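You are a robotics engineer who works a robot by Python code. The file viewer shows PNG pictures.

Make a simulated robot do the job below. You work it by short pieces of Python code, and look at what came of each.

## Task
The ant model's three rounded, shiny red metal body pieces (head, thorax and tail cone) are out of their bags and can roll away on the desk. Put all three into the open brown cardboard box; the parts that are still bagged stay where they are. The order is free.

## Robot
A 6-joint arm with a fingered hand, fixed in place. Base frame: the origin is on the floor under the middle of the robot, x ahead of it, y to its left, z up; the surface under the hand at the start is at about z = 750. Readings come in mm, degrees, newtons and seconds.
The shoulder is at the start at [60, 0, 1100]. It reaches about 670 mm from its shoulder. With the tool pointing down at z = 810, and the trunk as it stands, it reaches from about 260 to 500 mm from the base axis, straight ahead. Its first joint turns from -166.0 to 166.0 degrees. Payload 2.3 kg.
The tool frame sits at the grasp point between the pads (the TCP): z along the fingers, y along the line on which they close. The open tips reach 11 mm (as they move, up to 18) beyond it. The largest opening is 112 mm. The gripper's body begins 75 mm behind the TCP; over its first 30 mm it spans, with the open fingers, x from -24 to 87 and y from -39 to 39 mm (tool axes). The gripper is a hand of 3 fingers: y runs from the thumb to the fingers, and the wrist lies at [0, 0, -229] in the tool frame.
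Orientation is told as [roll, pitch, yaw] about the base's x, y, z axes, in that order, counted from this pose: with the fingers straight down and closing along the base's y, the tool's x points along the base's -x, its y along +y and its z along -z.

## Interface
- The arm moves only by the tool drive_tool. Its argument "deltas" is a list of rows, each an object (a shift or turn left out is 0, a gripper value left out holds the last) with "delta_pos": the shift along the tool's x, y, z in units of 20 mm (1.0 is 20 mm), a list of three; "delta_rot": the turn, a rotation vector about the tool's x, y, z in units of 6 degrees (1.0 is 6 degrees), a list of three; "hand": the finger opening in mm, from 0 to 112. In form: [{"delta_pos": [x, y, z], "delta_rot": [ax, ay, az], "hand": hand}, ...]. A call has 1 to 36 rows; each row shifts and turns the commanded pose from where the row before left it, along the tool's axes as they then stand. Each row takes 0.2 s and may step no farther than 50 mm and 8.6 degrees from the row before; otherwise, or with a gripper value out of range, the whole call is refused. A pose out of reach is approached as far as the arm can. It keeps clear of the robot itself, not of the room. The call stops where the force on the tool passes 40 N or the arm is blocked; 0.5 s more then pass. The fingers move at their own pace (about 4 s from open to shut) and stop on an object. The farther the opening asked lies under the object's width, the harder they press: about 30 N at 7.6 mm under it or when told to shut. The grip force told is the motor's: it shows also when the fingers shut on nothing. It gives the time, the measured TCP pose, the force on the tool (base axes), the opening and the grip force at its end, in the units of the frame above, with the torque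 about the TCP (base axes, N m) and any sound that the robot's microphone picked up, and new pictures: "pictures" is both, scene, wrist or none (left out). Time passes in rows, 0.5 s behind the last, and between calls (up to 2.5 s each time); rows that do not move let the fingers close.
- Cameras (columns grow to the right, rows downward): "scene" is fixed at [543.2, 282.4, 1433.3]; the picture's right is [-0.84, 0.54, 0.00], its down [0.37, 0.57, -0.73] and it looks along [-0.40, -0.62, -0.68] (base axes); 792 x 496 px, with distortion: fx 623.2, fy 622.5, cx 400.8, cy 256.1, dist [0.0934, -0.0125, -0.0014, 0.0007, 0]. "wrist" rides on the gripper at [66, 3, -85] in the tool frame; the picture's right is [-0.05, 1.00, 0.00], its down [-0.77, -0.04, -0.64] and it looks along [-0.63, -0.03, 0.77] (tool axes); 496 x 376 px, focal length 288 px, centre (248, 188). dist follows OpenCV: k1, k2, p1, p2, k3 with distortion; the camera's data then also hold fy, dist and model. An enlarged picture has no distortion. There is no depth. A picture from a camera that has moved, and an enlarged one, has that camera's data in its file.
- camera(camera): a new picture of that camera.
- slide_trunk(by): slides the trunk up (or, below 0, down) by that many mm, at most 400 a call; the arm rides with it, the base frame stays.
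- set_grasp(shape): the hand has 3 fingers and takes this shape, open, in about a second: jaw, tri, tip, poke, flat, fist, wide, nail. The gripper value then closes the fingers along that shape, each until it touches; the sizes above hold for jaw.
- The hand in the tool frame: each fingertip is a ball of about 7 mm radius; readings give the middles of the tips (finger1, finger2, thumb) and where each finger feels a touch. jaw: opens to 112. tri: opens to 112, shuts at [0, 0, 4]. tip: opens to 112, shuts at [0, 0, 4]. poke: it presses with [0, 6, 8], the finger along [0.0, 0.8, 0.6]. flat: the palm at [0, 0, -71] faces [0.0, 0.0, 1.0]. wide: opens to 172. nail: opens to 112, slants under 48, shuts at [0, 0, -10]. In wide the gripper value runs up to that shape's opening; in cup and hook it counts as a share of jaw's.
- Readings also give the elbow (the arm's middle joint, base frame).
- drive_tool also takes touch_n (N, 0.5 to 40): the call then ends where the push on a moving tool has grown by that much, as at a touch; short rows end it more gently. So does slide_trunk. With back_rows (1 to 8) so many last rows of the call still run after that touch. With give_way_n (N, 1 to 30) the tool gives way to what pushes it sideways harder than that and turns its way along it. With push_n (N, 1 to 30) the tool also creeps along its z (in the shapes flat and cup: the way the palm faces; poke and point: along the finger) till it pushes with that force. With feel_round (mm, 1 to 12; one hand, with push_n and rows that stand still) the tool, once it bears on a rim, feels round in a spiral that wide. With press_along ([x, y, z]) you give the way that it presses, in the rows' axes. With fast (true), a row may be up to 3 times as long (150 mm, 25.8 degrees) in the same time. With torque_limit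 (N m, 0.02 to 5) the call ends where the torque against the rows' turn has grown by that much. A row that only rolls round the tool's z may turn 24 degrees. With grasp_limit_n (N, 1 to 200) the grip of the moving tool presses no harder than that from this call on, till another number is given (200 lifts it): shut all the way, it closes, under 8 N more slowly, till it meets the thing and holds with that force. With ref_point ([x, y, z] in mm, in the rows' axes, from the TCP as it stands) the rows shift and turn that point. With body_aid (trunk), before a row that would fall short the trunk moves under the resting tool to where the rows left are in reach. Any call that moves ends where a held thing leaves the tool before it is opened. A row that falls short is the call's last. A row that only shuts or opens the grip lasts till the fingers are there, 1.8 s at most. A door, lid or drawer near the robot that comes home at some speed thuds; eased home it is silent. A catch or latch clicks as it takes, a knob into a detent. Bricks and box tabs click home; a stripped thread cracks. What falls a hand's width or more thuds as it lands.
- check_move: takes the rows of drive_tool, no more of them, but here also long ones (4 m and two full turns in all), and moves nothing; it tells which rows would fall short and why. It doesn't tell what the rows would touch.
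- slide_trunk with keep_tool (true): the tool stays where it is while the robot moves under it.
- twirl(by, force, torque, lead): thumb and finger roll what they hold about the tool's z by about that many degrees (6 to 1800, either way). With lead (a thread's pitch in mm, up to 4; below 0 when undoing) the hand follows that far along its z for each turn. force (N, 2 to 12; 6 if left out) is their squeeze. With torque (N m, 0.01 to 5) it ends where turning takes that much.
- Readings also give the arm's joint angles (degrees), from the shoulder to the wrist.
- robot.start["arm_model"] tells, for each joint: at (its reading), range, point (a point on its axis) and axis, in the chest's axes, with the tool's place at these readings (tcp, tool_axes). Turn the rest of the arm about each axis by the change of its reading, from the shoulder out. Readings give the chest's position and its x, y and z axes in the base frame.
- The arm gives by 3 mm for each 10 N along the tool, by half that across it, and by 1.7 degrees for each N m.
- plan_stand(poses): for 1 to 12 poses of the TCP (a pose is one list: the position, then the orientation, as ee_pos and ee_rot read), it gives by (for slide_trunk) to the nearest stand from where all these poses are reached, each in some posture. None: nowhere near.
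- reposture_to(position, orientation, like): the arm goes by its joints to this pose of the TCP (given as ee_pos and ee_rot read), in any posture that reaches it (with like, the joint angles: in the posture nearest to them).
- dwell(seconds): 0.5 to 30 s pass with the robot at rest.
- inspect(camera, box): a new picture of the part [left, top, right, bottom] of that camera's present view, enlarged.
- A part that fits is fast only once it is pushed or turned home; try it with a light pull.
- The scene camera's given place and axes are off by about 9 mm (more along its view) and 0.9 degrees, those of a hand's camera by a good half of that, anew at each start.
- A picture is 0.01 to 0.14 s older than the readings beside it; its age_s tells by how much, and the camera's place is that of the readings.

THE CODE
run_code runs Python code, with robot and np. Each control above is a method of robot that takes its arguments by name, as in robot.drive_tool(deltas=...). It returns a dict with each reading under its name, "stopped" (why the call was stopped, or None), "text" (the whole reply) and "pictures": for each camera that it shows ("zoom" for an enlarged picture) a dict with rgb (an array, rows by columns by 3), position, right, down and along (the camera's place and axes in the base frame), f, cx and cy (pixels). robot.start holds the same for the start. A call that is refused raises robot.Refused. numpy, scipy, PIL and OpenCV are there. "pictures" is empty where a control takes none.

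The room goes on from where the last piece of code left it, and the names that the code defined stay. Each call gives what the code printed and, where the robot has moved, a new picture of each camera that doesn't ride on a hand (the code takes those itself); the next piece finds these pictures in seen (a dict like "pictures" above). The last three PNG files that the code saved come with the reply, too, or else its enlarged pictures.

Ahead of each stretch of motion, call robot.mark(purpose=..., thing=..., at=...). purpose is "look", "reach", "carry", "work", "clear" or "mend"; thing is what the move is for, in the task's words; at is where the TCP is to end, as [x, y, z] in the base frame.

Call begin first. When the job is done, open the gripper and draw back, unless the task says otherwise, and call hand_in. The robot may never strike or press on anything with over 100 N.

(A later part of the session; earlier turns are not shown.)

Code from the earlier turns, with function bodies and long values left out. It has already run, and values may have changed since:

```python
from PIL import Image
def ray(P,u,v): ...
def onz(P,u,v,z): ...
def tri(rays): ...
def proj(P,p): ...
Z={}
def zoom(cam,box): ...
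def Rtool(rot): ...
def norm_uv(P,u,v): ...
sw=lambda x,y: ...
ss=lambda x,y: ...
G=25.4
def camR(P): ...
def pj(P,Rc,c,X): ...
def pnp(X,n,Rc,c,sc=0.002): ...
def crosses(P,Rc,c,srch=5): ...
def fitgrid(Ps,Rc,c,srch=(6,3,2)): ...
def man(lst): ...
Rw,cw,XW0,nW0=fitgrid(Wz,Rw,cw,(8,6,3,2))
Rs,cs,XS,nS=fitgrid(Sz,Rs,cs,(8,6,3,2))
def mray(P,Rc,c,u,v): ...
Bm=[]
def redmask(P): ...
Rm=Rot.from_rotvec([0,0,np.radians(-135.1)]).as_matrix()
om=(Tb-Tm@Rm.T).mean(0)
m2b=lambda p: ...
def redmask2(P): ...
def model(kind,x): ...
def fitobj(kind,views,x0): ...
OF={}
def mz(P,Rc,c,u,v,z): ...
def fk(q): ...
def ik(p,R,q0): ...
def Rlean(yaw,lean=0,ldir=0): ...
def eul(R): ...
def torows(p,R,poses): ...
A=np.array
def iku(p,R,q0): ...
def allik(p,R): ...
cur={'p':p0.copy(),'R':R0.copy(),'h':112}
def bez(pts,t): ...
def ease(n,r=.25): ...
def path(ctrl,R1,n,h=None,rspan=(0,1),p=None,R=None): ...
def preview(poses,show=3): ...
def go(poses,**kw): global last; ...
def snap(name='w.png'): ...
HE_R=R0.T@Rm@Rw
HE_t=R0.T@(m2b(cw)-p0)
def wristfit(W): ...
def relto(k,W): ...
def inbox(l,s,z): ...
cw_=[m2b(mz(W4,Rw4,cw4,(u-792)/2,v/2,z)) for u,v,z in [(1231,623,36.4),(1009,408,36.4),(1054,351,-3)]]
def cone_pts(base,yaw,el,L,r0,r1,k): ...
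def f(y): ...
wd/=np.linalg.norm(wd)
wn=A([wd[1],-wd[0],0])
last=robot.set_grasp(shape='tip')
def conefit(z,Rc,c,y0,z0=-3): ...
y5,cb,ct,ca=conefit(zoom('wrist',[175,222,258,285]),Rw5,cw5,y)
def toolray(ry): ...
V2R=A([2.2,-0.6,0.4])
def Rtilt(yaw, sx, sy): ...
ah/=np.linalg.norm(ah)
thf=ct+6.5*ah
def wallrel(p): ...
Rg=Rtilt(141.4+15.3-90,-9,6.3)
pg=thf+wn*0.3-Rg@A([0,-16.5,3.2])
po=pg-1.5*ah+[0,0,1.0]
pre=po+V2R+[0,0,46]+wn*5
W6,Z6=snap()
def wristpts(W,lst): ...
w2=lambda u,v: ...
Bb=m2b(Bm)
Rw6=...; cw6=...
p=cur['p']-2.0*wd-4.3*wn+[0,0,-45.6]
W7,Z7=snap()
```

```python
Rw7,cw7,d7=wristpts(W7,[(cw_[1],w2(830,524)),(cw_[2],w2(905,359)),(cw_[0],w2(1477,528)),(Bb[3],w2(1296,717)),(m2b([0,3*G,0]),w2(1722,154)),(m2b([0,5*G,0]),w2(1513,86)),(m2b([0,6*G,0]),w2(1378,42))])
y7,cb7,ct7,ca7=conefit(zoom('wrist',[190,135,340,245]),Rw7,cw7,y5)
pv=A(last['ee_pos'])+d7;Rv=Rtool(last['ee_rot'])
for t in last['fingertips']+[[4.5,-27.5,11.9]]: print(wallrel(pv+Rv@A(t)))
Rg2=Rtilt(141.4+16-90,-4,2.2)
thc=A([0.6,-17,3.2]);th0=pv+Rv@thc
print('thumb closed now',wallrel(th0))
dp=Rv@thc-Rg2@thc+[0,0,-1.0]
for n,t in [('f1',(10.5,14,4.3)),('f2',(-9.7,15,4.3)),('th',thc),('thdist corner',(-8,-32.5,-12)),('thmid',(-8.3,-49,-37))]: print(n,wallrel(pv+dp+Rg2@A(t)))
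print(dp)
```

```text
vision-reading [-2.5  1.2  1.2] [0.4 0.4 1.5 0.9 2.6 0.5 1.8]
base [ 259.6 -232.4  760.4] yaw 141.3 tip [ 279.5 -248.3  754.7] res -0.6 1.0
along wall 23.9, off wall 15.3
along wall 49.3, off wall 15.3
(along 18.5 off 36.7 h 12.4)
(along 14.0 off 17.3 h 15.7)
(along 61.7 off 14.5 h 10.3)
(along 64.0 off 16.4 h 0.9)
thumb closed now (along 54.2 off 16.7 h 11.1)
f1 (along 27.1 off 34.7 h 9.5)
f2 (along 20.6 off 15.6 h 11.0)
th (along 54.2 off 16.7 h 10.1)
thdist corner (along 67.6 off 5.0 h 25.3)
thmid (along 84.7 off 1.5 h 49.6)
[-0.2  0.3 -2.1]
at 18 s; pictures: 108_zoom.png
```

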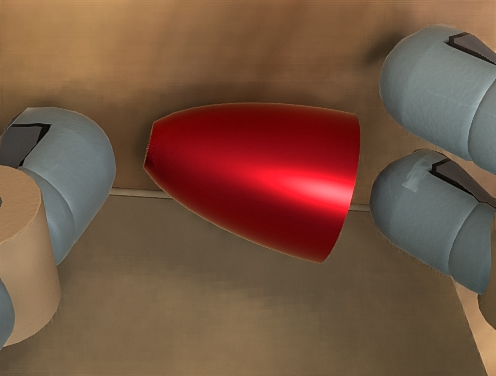

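```python
p=cur['p']+dp-0.8*wn+1.3*wd
robot.mark(purpose='mend',thing='tail cone',at=p.tolist())
ps=path([p],Rg2,3,28)+[(p,Rg2,28),(p,Rg2,0),(p,Rg2,0)]
r=go(ps,grasp_limit_n=4)
def wz(name='w.png',box=(190,125,340,239)):
    z=zoom('wrist',box);Image.fromarray(z['rgb']).resize((992,752),Image.LANCZOS).save(name);return z
za=wz()
```

```text
t: 20.8
ee_pos: [271.2, -245.9, 764.1]
ee_rot: [2.6, -4.0, 67.5]
wrist_force: [-0.3, -0.6, 0.3]
mean force: [-0.14, 0.1, 0.22]
ft_torque: [0.02, 0.03, 0.01]
finger_gap: 18.1
grasp_force: 3.1
shape: tip
fingertips: [[9.9, 4.8, 2.6], [-9.5, 18.9, 3.5], [0.7, -17.8, 3.2]]
touch: [-, [-7.8, 14.3, 4.9], [-2.1, -12.9, 3.5]]
joint angles: [51.0, 65.4, 0.0, 88.4, -4.8, 35.2, 138.7]
elbow: [197.3, -171.6, 1167.6]
joints allow a turn about the tool's z of: [30.0, -310.0]
trunk travel left (down, up): [-455.0, 135.0]
chest position: [-1.5, 0.1, 1099.9]
chest axes: [[1.0, 0.0, 0.0005], [0.0, 1.0, -0.0001], [-0.0005, 0.0001, 1.0]]
cmd [ 271.  -246.9  762. ] [ 2.2 -4.  67.3]
at 21 s; pictures: scene, w.png
```

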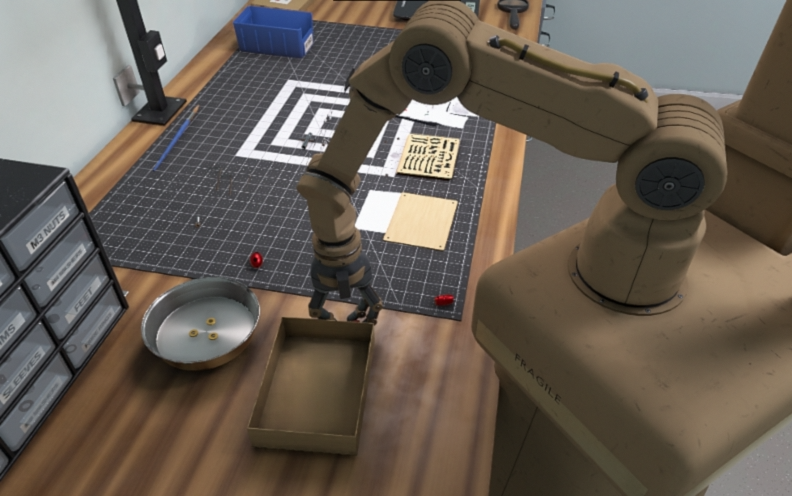

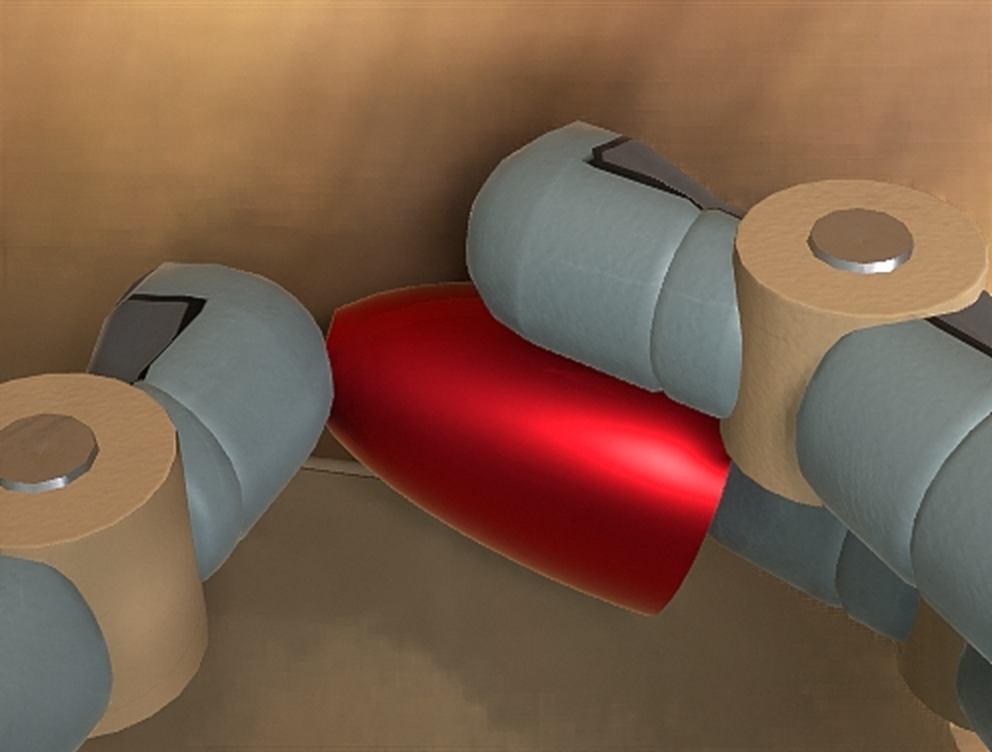

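```python
robot.mark(purpose='carry',thing='tail cone',at=inbox(-35,0,765).tolist())
r=go(path([cur['p']+[0,0,12]+wn*2],Rg2,3))
zb=zoom('wrist',(190,125,340,239))
Image.fromarray(np.hstack([za['rgb'],zb['rgb']])).resize((1984,752),Image.LANCZOS).save('w.png')
```

```text
t: 21.9
ee_pos: [269.0, -247.2, 775.0]
ee_rot: [2.6, -4.0, 67.5]
wrist_force: [0.5, 0.2, -0.2]
ft_torque: [0.0, -0.01, -0.01]
finger_gap: 17.5
grasp_force: 3.3
shape: tip
fingertips: [[9.9, 4.8, 2.6], [-9.5, 18.9, 3.5], [0.3, -16.9, 3.7]]
touch: [[3.7, 3.8, 3.8], [-7.2, 14.2, 5.5], [-2.6, -11.2, 3.6]]
joint angles: [51.2, 62.9, 0.0, 89.8, -5.3, 36.5, 138.3]
elbow: [194.2, -168.0, 1179.7]
joints allow a turn about the tool's z of: [30.0, -310.0]
trunk travel left (down, up): [-455.0, 135.0]
chest position: [-1.5, 0.1, 1099.9]
chest axes: [[1.0, 0.0, 0.0005], [0.0, 1.0, -0.0002], [-0.0005, 0.0002, 1.0]]
cmd [ 269.8 -248.5  774. ] [ 2.2 -4.  67.3]
at 22 s; pictures: scene, w.png
```

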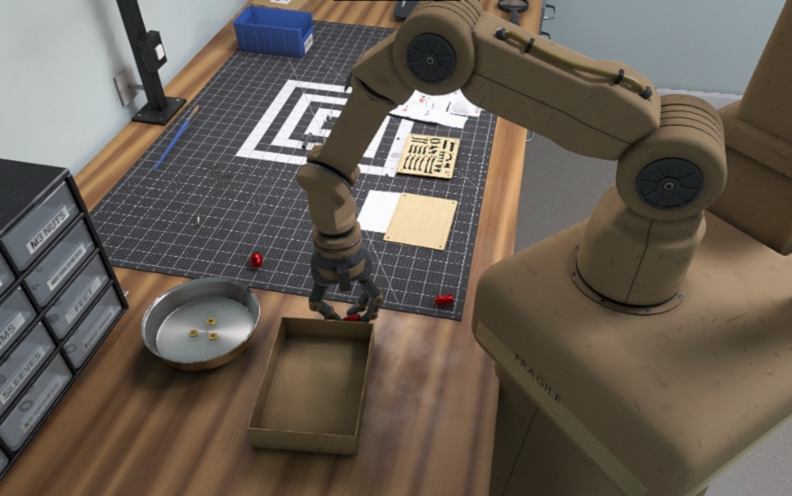

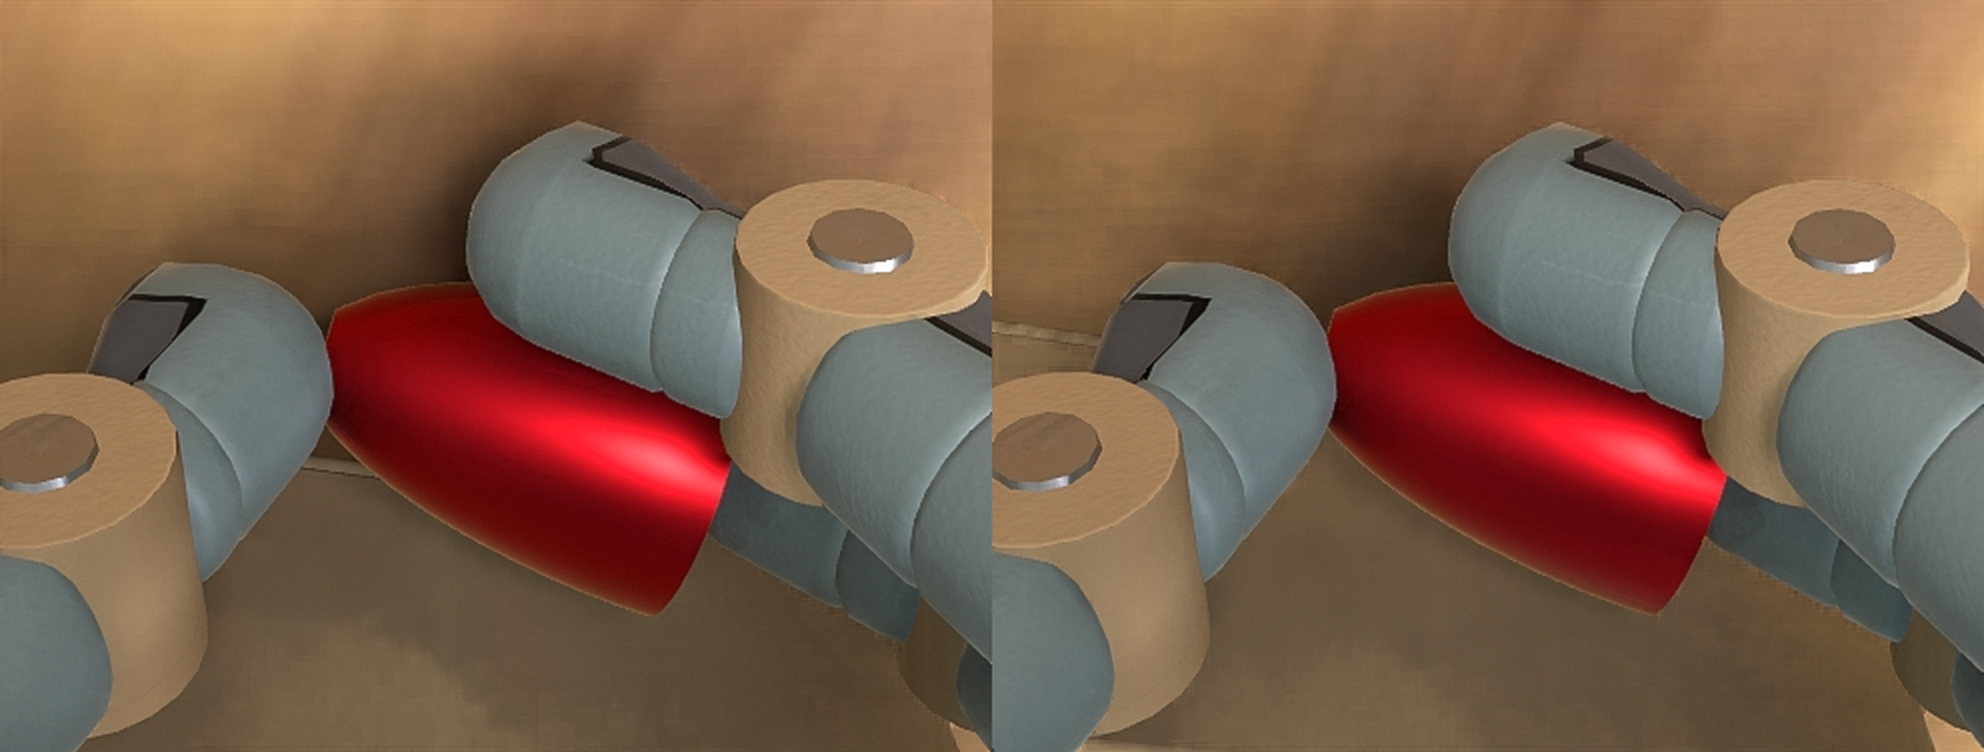

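```python
e=inbox(-42,0,763.3)+[2,-1,0]
ps=path([cur['p']+[0,0,72]+wn*8,e+[0,0,88],e],Rg2,14)
for p,_,_ in ps: print(wallrel(p-V2R),end=' ')
print(robot.check_move(deltas=torows(cur['p'],cur['R'],ps))['text'])
```

```text
(along 39.7 off 22.8 h 28.0) (along 39.9 off 23.1 h 35.4) (along 40.6 off 22.3 h 46.7) (along 42.3 off 18.8 h 59.7) (along 45.1 off 11.9 h 70.9) (along 49.1 off 1.2 h 78.0) (along 53.6 off -11.4 h 78.2) (along 57.5 off -22.6 h 71.8) (along 60.3 off -30.7 h 61.4) (along 62.1 off -36.1 h 49.1) (along 63.2 off -39.2 h 35.9) (along 63.6 off -40.6 h 24.7) (along 63.8 off -40.9 h 17.3) (along 63.8 off -41.0 h 13.7) every row is in reach
fingertips at the last pose, as now bent (base frame): [[320.0, -220.0, 761.0], [314.0, -196.0, 762.0], [344.0, -219.0, 761.0]]
at 22 s; pictures: scene
```

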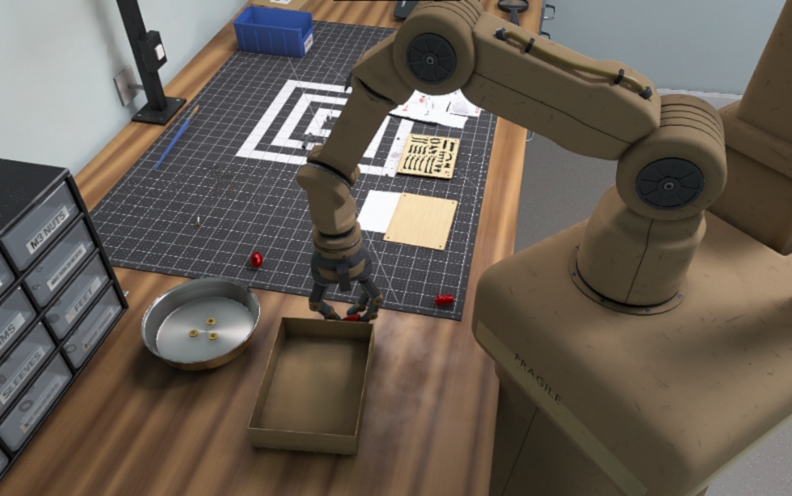

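```python
robot.mark(purpose='carry',thing='tail cone',at=e.tolist())
r=go(ps)
zc_=zoom('wrist',(190,125,340,239))
Image.fromarray(np.hstack([zb['rgb'],zc_['rgb']])).resize((1984,752),Image.LANCZOS).save('w2.png')
W8,Z8=snap()
```

```text
t: 25.1
ee_pos: [327.0, -213.0, 764.8]
ee_rot: [2.6, -4.0, 67.5]
wrist_force: [0.2, 0.3, 1.5]
ft_torque: [0.03, 0.0, 0.0]
finger_gap: 16.9
grasp_force: 4.0
shape: tip
fingertips: [[9.7, 3.7, 2.4], [-9.5, 18.9, 3.5], [0.3, -16.9, 3.7]]
touch: [[3.5, 3.8, 3.6], [-8.4, 13.7, 4.9], [-1.7, -11.5, 4.3]]
joint angles: [40.4, 67.8, 0.0, 81.6, -5.2, 40.0, 147.4]
elbow: [229.8, -145.9, 1158.0]
joints allow a turn about the tool's z of: [20.0, -320.0]
trunk travel left (down, up): [-455.0, 135.0]
chest position: [-0.5, 1.0, 1099.2]
chest axes: [[1.0, 0.0, 0.0004], [0.0, 1.0, -0.0003], [-0.0004, 0.0003, 1.0]]
cmd [ 328.1 -213.9  763.3] [ 2.2 -4.  67.3]
at 25 s; pictures: scene, w2.png, w.png
```

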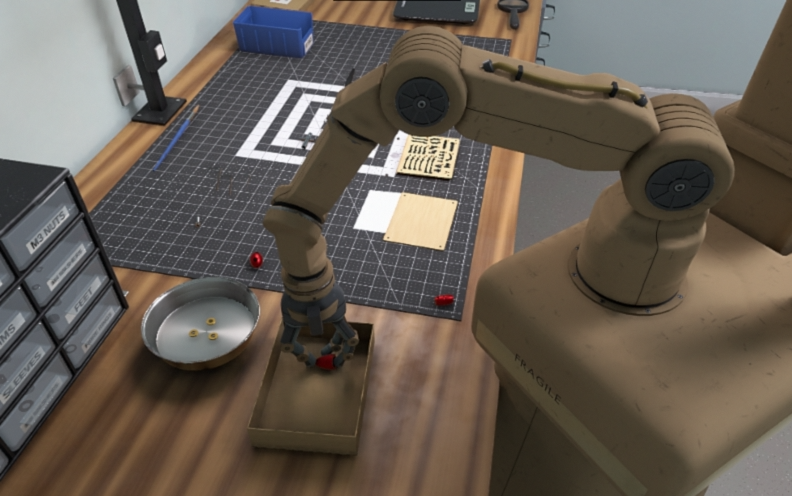

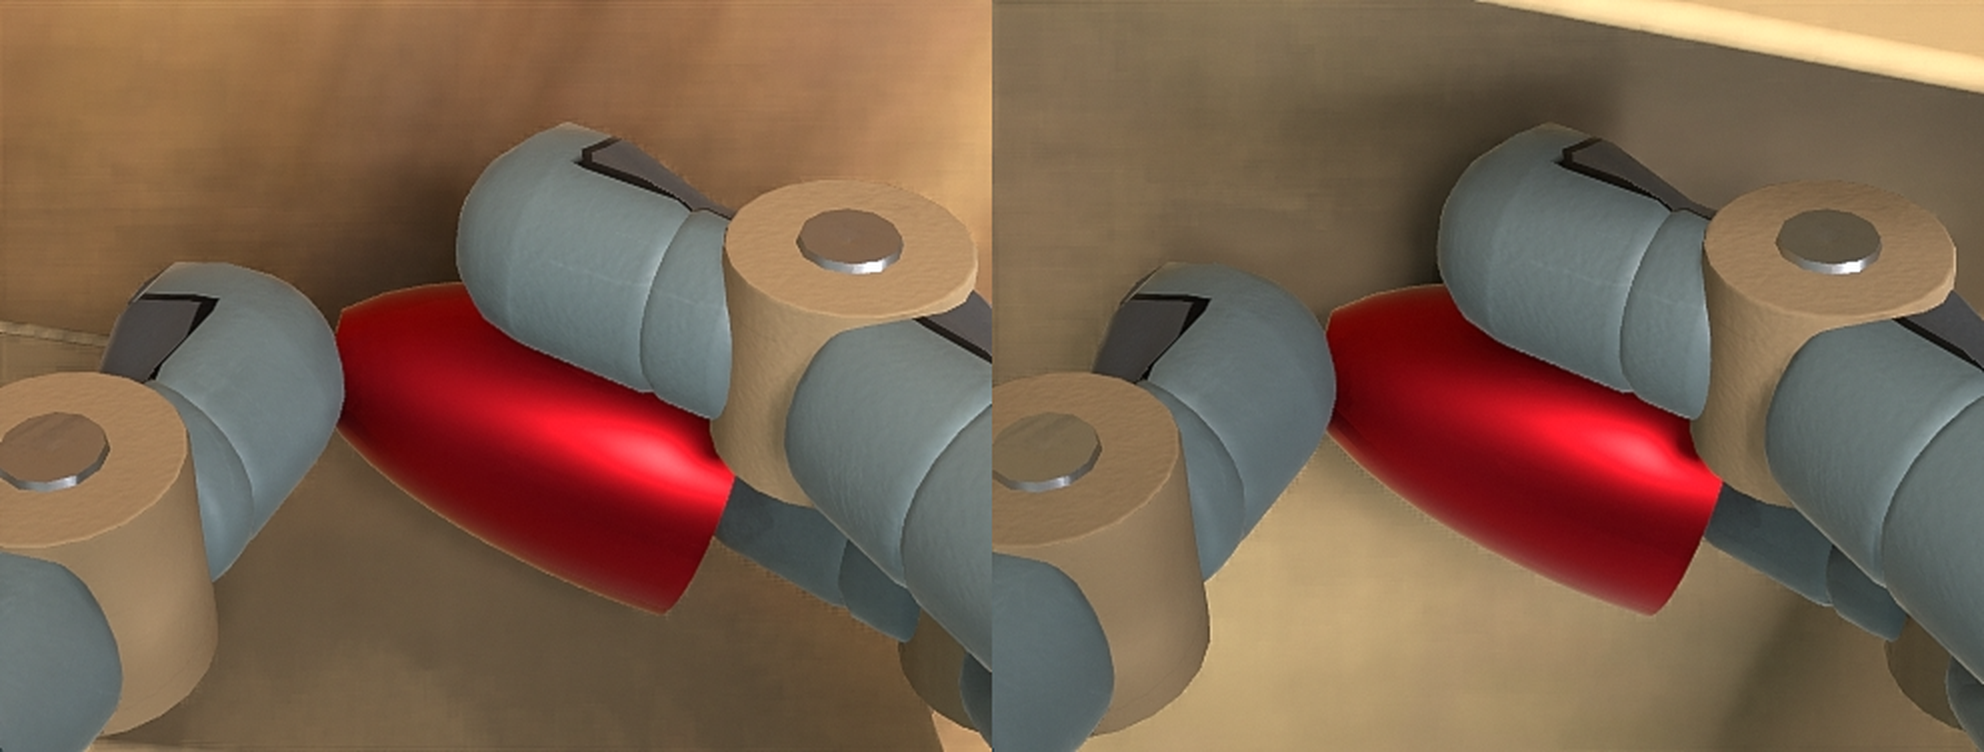

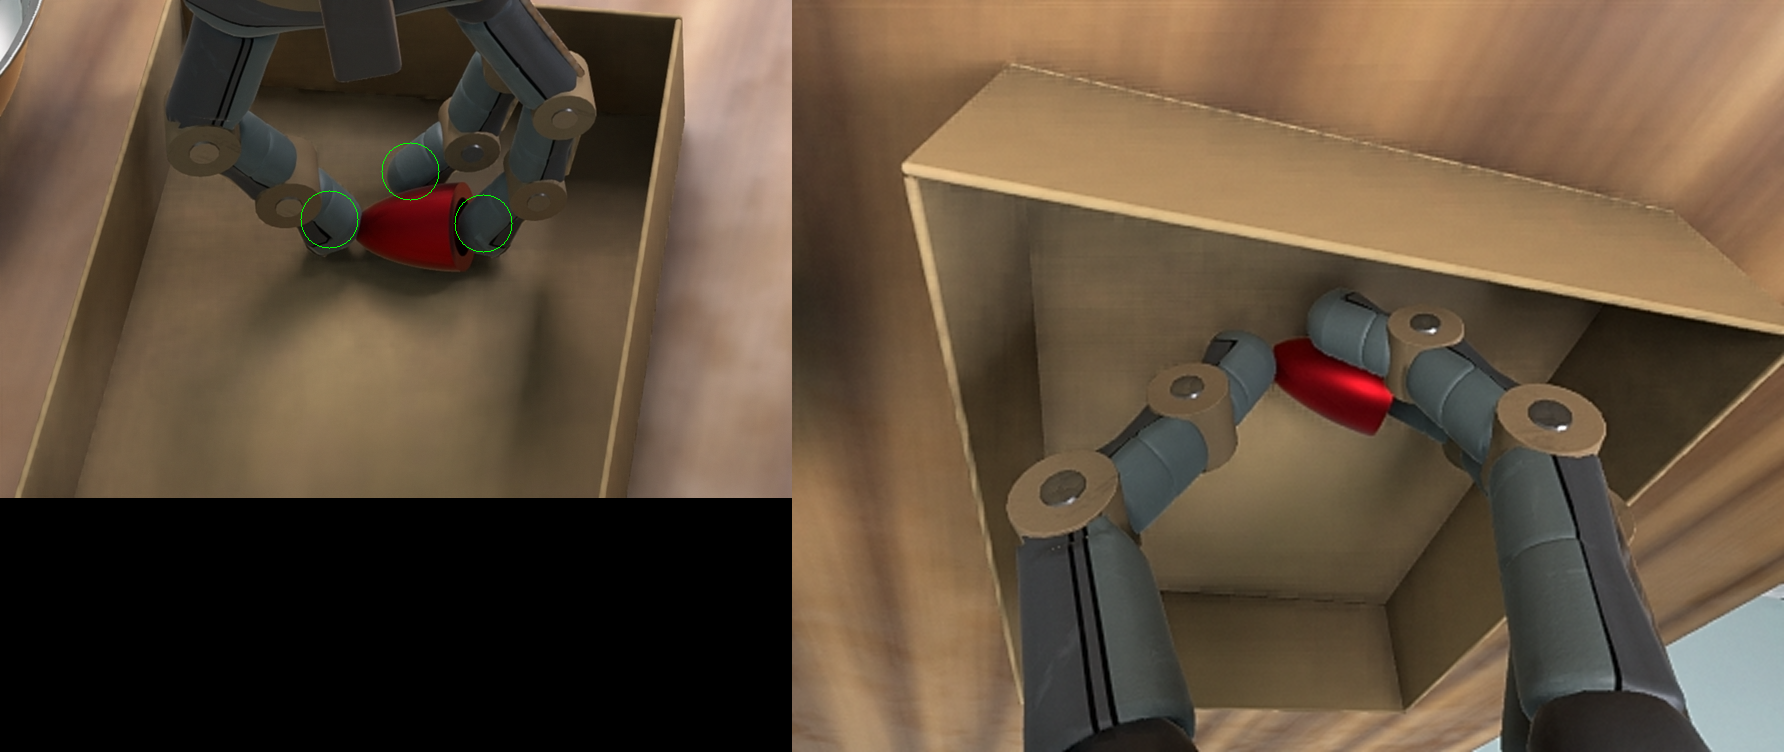

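```python
tc=m2b(OF['thorax'][:3]);print(tc)
for yaw,sx,sy,mx in [(84.5,-5,0.5,-4.5),(84.5,-7,0.5,-4.5),(52.5,-7,2.5,5.5)]:
    Rt=Rtilt(yaw,sx,sy);g=A([tc[0],tc[1],752.2+10])-Rt@A([mx,0,3.5])
    print(yaw,sx,[round((g+Rt@A(t))[2]-752.2,1) for t in [(10.3,22,4.4),(-9.6,17.5,3.7),(.5,-17.5,3.3)]],allik(g+V2R,Rt)[:1],allik(g+V2R+[0,0,35],Rt)[:1])
Rt=Rtilt(84.5,-6,0.5);gt=A([tc[0],tc[1],752.2+10])-Rt@A([-4.5,0,3.5])+V2R
pre=gt+[0,0,34]
ps=[(cur['p'],cur['R'],33)]+path([cur['p']+[0,0,100],pre+[15,-5,60],pre],Rt,15,33,rspan=(.2,.95))
preview(ps,1)
```

```text
[ 129.7 -211.3  759.6]
84.5 -5 [np.float64(8.0), np.float64(10.4), np.float64(9.6)] [array([ 73.3,  56. ,   0. , 121.3,   9.3,   8.7,  98.6])] [array([ 73.3,  47.1,   0. , 125.2,   3.2,  14.5, 101.7])]
84.5 -7 [np.float64(7.5), np.float64(10.6), np.float64(9.4)] [array([ 74. ,  56.7,   0. , 119. ,   7.9,  13. ,  97.1])] [array([ 74. ,  47.9,   0. , 122.8,   3.2,  18.6,  99.1])]
52.5 -7 [np.float64(9.5), np.float64(12.4), np.float64(10.0)] [array([ 74.5,  55.9,   0. , 121.9,  24. ,  10.7, 113.7])] [array([ 74.5,  47. ,   0. , 125.8,  13.3,  16.2, 121.8])]
0 [ 328.1 -213.9  763.3] [ 2.2 -4.  67.3] [ 40.6  67.7   0.   82.2  -4.3  38.8 147.1] 0.0
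1 [ 328.  -213.9  768.6] [ 2.2 -4.  67.3] [ 40.6  66.5   0.   83.   -4.4  39.3 147. ] 0.0
2 [ 326.4 -213.9  779.4] [ 2.2 -4.  67.3] [ 40.8  64.1   0.   84.8  -4.7  40.  146.8] 0.0
3 [ 320.9 -214.2  794.9] [ 2.2 -4.  67.3] [ 41.4  60.3   0.   88.2  -5.   40.6 146.1] 0.0
4 [ 308.6 -214.7  811.8] [ 2.2 -4.  67.6] [ 42.9  55.5   0.   93.3  -5.   40.4 144.5] 0.0
5 [ 292.  -215.3  824.6] [ 2.  -4.3 69.5] [ 45.1  51.2   0.   98.5  -4.6  39.4 140.5] 0.0
6 [ 273.  -216.   833.5] [ 1.9 -4.5 71.3] [ 47.7  47.6   0.  103.7  -4.   37.9 136.2] 0.0
7 [ 252.8 -216.7  839. ] [ 1.7 -4.7 73.2] [ 50.7  44.7   0.  108.4  -3.3  36.  131.6] 0.0
8 [ 232.1 -217.3  841.7] [ 1.5 -5.  75.1] [ 54.1  42.5   0.  112.6  -2.6  33.9 126.7] 0.0
9 [ 211.1 -217.8  841.8] [ 1.3 -5.2 77. ] [ 57.7  41.    0.  116.3  -1.9  31.6 121.6] 0.0
10 [ 190.3 -218.2  839.3] [ 1.1 -5.4 78.9] [ 61.6  40.4   0.  119.4  -1.2  29.1 116.3] 0.0
11 [ 170.  -218.4  833.9] [ 0.9 -5.6 80.8] [ 65.6  40.7   0.  121.9  -0.4  26.3 111.1] 0.0
12 [ 151.2 -218.3  824.7] [ 0.7 -5.8 82.7] [ 69.5  42.2   0.  123.5   0.6  22.9 105.9] 0.0
13 [ 138.8 -217.8  813.9] [ 0.5 -6.  84.2] [ 72.1  44.5   0.  124.1   1.7  19.9 102.2] 0.0
14 [ 133.1 -217.1  804.6] [ 0.5 -6.  84.5] [ 73.3  46.6   0.  124.1   2.8  17.6 100.7] 0.0
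15 [ 131.4 -216.7  799.6] [ 0.5 -6.  84.5] [ 73.7  47.8   0.  123.9   3.4  16.4 100.3] 0.0
max step 21.0 mm 1.9 deg; joint 5.3
every row is in reach
fingertips at the last pose, as now bent (base frame): [[127.0, -225.0, 799.0], [114.0, -204.0, 800.0], [149.0, -217.0, 799.0]]
at 25 s; pictures: scene
```

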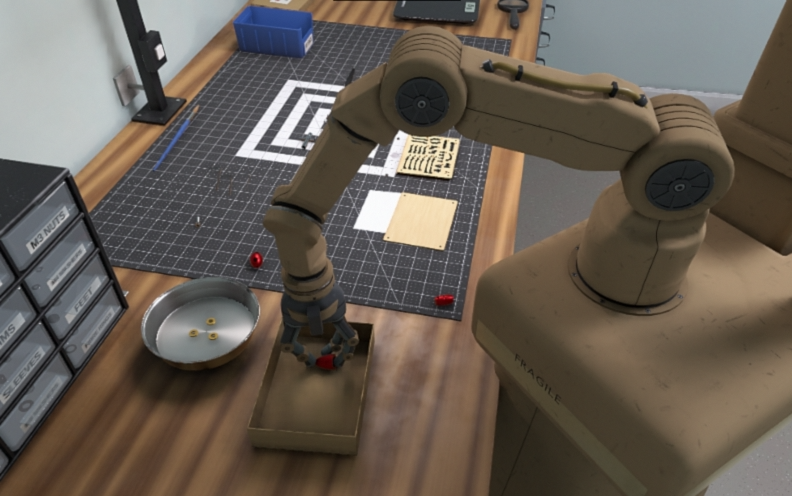

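```python
robot.mark(purpose='clear',thing='tail cone',at=cur['p'].tolist())
r=go(ps[:1])
assert r['finger_gap']>28
robot.mark(purpose='reach',thing='thorax',at=gt.tolist())
r=go(ps[1:])
W9,Z9=snap()
```

```text
t: 26.3
ee_pos: [326.9, -213.0, 764.8]
ee_rot: [2.6, -4.0, 67.5]
wrist_force: [-0.4, 0.2, 0.9]
mean force: [-0.08, -0.06, 0.07]
ft_torque: [0.0, 0.02, 0.01]
finger_gap: 33.6
grasp_force: 0.1
shape: tip
fingertips: [[10.3, 21.9, 5.0], [-10.2, 23.9, 3.4], [-0.3, -24.4, 2.4]]
joint angles: [40.4, 67.7, 0.0, 81.6, -5.2, 40.0, 147.4]
elbow: [229.8, -145.9, 1158.0]
joints allow a turn about the tool's z of: [20.0, -320.0]
trunk travel left (down, up): [-455.0, 135.0]
chest position: [-0.5, 1.0, 1099.2]
chest axes: [[1.0, 0.0, 0.0004], [0.0, 1.0, -0.0003], [-0.0004, 0.0003, 1.0]]
cmd [ 328.1 -213.9  763.3] [ 2.2 -4.  67.3]
t: 30.5
ee_pos: [131.5, -217.1, 802.8]
ee_rot: [1.2, -6.1, 84.2]
wrist_force: [0.2, -0.4, -0.4]
ft_torque: [0.01, -0.01, 0.02]
finger_gap: 34.0
grasp_force: 0.1
shape: tip
fingertips: [[10.1, 23.1, 4.3], [-9.8, 22.5, 4.0], [-0.3, -24.4, 2.4]]
joint angles: [72.8, 47.2, 0.0, 123.6, 0.5, 17.8, 103.6]
elbow: [117.5, -177.5, 1232.4]
joints allow a turn about the tool's z of: [70.0, -270.0]
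trunk travel left (down, up): [-455.0, 135.0]
chest position: [-0.4, -0.9, 1100.6]
chest axes: [[1.0, 0.0, 0.001], [0.0, 1.0, -0.0002], [-0.001, 0.0002, 1.0]]
cmd [ 131.4 -216.7  799.6] [ 0.5 -6.  84.5]
at 31 s; pictures: scene, w.png
```

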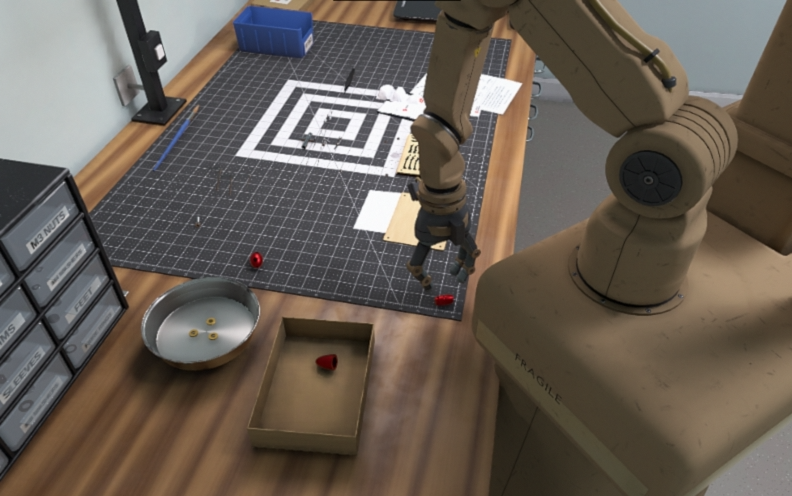

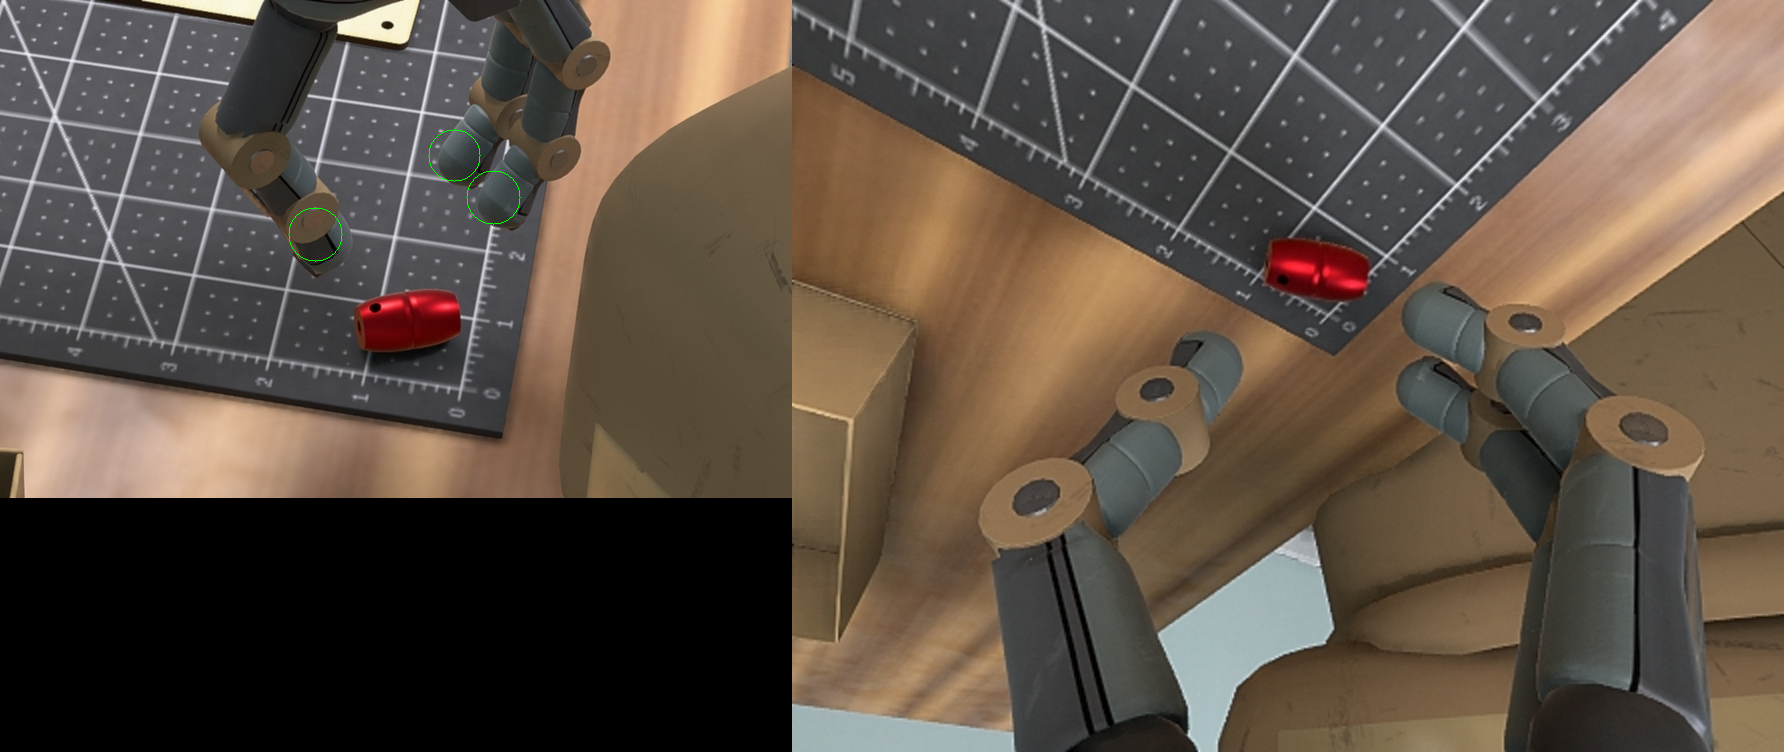

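```python
gp=lambda a,b:m2b([b*G,a*G,0])
Rw9,cw9,d9=wristpts(W9,[(gp(3,0),w2(1089,174)),(gp(4,0),w2(981,115)),(gp(2,0),w2(1180,224)),(gp(0,1),w2(1386,254)),(gp(0,2),w2(1456,187)),(gp(2,2),w2(1295,56)),(gp(1,2),w2(1382,127)),(gp(2,1),w2(1233,147))])
x,e=fitobj('thorax',[(Z['thorax','scene'],Rs,cs),(Z['thorax','wrist'],Rw,cw),(zoom('wrist',[215,100,311,172]),Rw9,cw9)],OF['thorax']);print(m2b(x[:3]),np.degrees(x[3])-135.1,e)
ta=A([np.cos(np.radians(-21.5)),np.sin(np.radians(-21.5)),0]);tb=np.cross([0,0,1],ta)
trel=lambda p:A([(p-tc)@ta,(p-tc)@tb,p[2]-752.2])
for t,(a,b) in zip(last['fingertips'],[((461,158),(1436,314)),((498,200),(1427,386)),((325,239),(1208,366))]):
    p,e=tri([mray(Z9,Rs,cs,*a),mray(W9,Rw9,cw9,*w2(*b))]);print(m2b(p)-(A(last['ee_pos'])+Rtool(last['ee_rot'])@t),A(e),trel(m2b(p)))
pv=A(last['ee_pos'])+d9;Rv=Rtool(last['ee_rot'])
for t in last['fingertips']+[(-9.7,17,3.7),(.2,-17.5,3.3)]: print(trel(pv+Rv@A(t)))
```

```text
vision-reading [-1.3  2.   0.6] [0.  0.7 0.8 0.2 0.6 0.  0.3 0.8]
[ 129.7 -211.1  759.8] -21.346949924664244 0.2047741618974279
[-1.2  1.5 -0.1] [0.3 0.3] [-17.6 -19.3  45.6]
[-1.6  0.8 -0.6] [0.6 0.6] [-22.4  -0.9  47.5]
[-1.3  1.5 -1.1] [0.4 0.4] [25.3  3.4 46.7]
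[-17.8 -18.9  46.3]
[-22.6   0.3  48.7]
[25.1  3.8 48.3]
[-17.3   1.6  48.9]
[18.6  1.5 47.5]
at 31 s; pictures: 129_zoom.png
```

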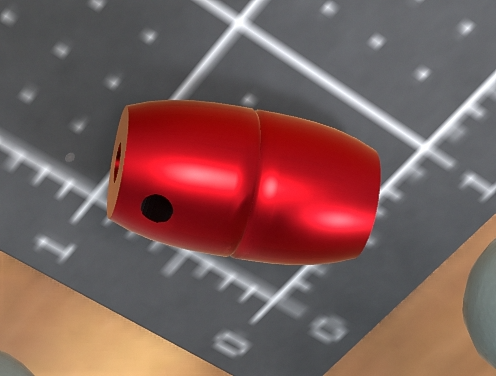

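```python
p=cur['p']-1.3*ta-1.1*tb+[0,0,-36.6]
robot.mark(purpose='reach',thing='thorax',at=(p+[0,0,3]).tolist())
r=go(path([p],Rt,7),touch_n=2.5)
W10,Z10=snap()
pv=A(last['ee_pos'])+d9;Rv=Rtool(last['ee_rot'])
for t in last['fingertips']+[(-9.7,17,3.7),(.2,-17.5,3.3)]: print(trel(pv+Rv@A(t)))
```

```text
t: 33.1
ee_pos: [129.8, -217.1, 765.4]
ee_rot: [1.3, -6.1, 84.2]
wrist_force: [-0.8, 0.5, 2.7]
ft_torque: [-0.06, 0.07, -0.03]
finger_gap: 33.8
grasp_force: 0.0
shape: tip
fingertips: [[10.1, 23.1, 4.3], [-9.8, 22.5, 4.0], [-0.3, -24.4, 2.4]]
touch: [[14.2, 23.4, 11.9], -, -]
joint angles: [73.0, 56.5, 0.0, 119.2, 3.6, 12.1, 103.1]
elbow: [119.7, -198.6, 1202.5]
joints allow a turn about the tool's z of: [70.0, -270.0]
trunk travel left (down, up): [-455.0, 135.0]
chest position: [-0.5, -0.7, 1100.6]
chest axes: [[1.0, 0.0, 0.0011], [0.0, 1.0, -0.0004], [-0.0011, 0.0004, 1.0]]
stopped in row 7: the force on the tool changed by as much as was asked; the commanded pose now lies on the row's line, as far along as the tool got
cmd [ 129.8 -217.1  765.4] [ 1.3 -6.1 84.2]
[-19.4 -19.6   9. ]
[-24.2  -0.4  11.4]
[23.6  3.2 10.9]
[-18.9   1.   11.5]
[17.   0.9 10.1]
at 33 s; pictures: scene, w.png
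```

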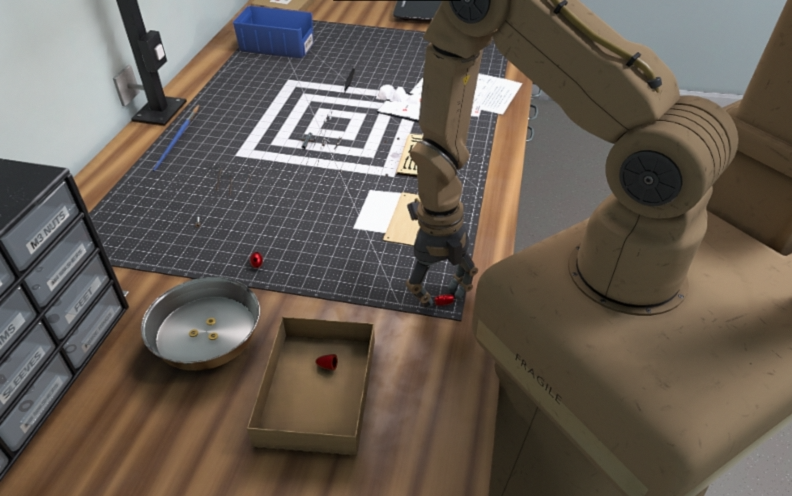

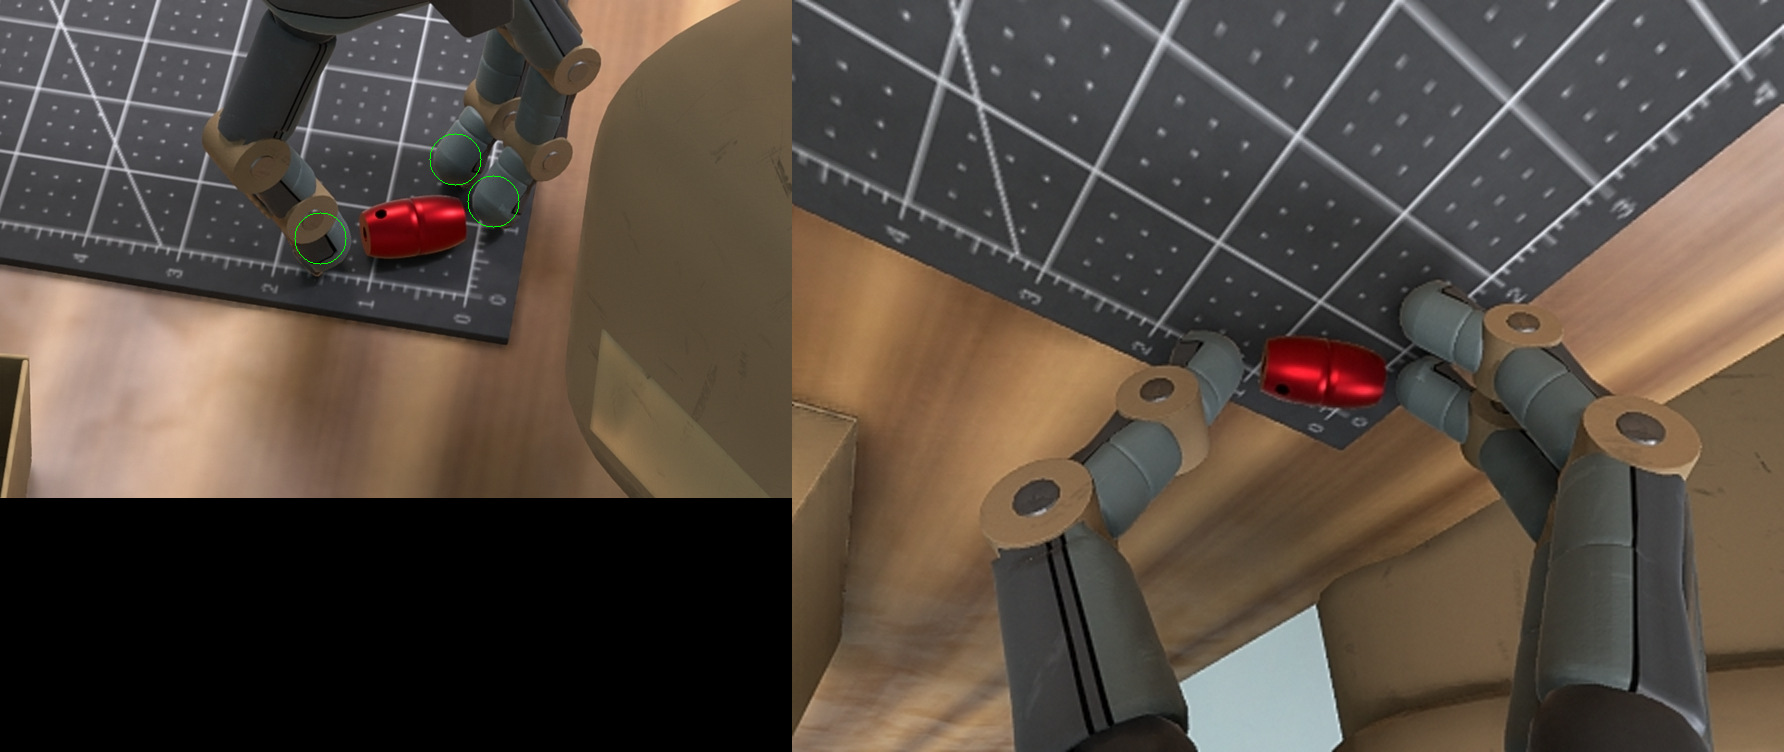

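```python
Rt2=Rtilt(84.2,-4.8,0.8);p=cur['p']+[0,0,0.2]
r=go([(p,Rt2,29),(p,Rt2,0),(p,Rt2,0)],grasp_limit_n=4)
W11,Z11=snap();za=wz('w2.png')
```

```text
t: 35.6
ee_pos: [130.1, -216.7, 766.2]
ee_rot: [0.6, -4.7, 84.3]
wrist_force: [-0.4, -0.2, -0.8]
mean force: [0.07, -0.1, 0.19]
ft_torque: [-0.04, 0.02, 0.0]
finger_gap: 16.3
grasp_force: 3.7
shape: tip
fingertips: [[9.6, 4.3, 2.6], [-10.4, 18.4, 4.9], [0.0, -18.5, 2.8]]
touch: [-, [-8.6, 12.6, 3.6], [-2.3, -12.2, 2.8]]
joint angles: [73.1, 56.0, 0.0, 121.1, 6.1, 8.8, 102.1]
elbow: [120.4, -197.7, 1202.2]
joints allow a turn about the tool's z of: [70.0, -270.0]
trunk travel left (down, up): [-455.0, 135.0]
chest position: [-0.4, -0.9, 1100.6]
chest axes: [[1.0, 0.0, 0.001], [0.0, 1.0, -0.0001], [-0.001, 0.0001, 1.0]]
cmd [ 129.8 -217.1  765.6] [ 0.8 -4.8 84.2]
at 36 s; pictures: scene, w.png, w2.png
```

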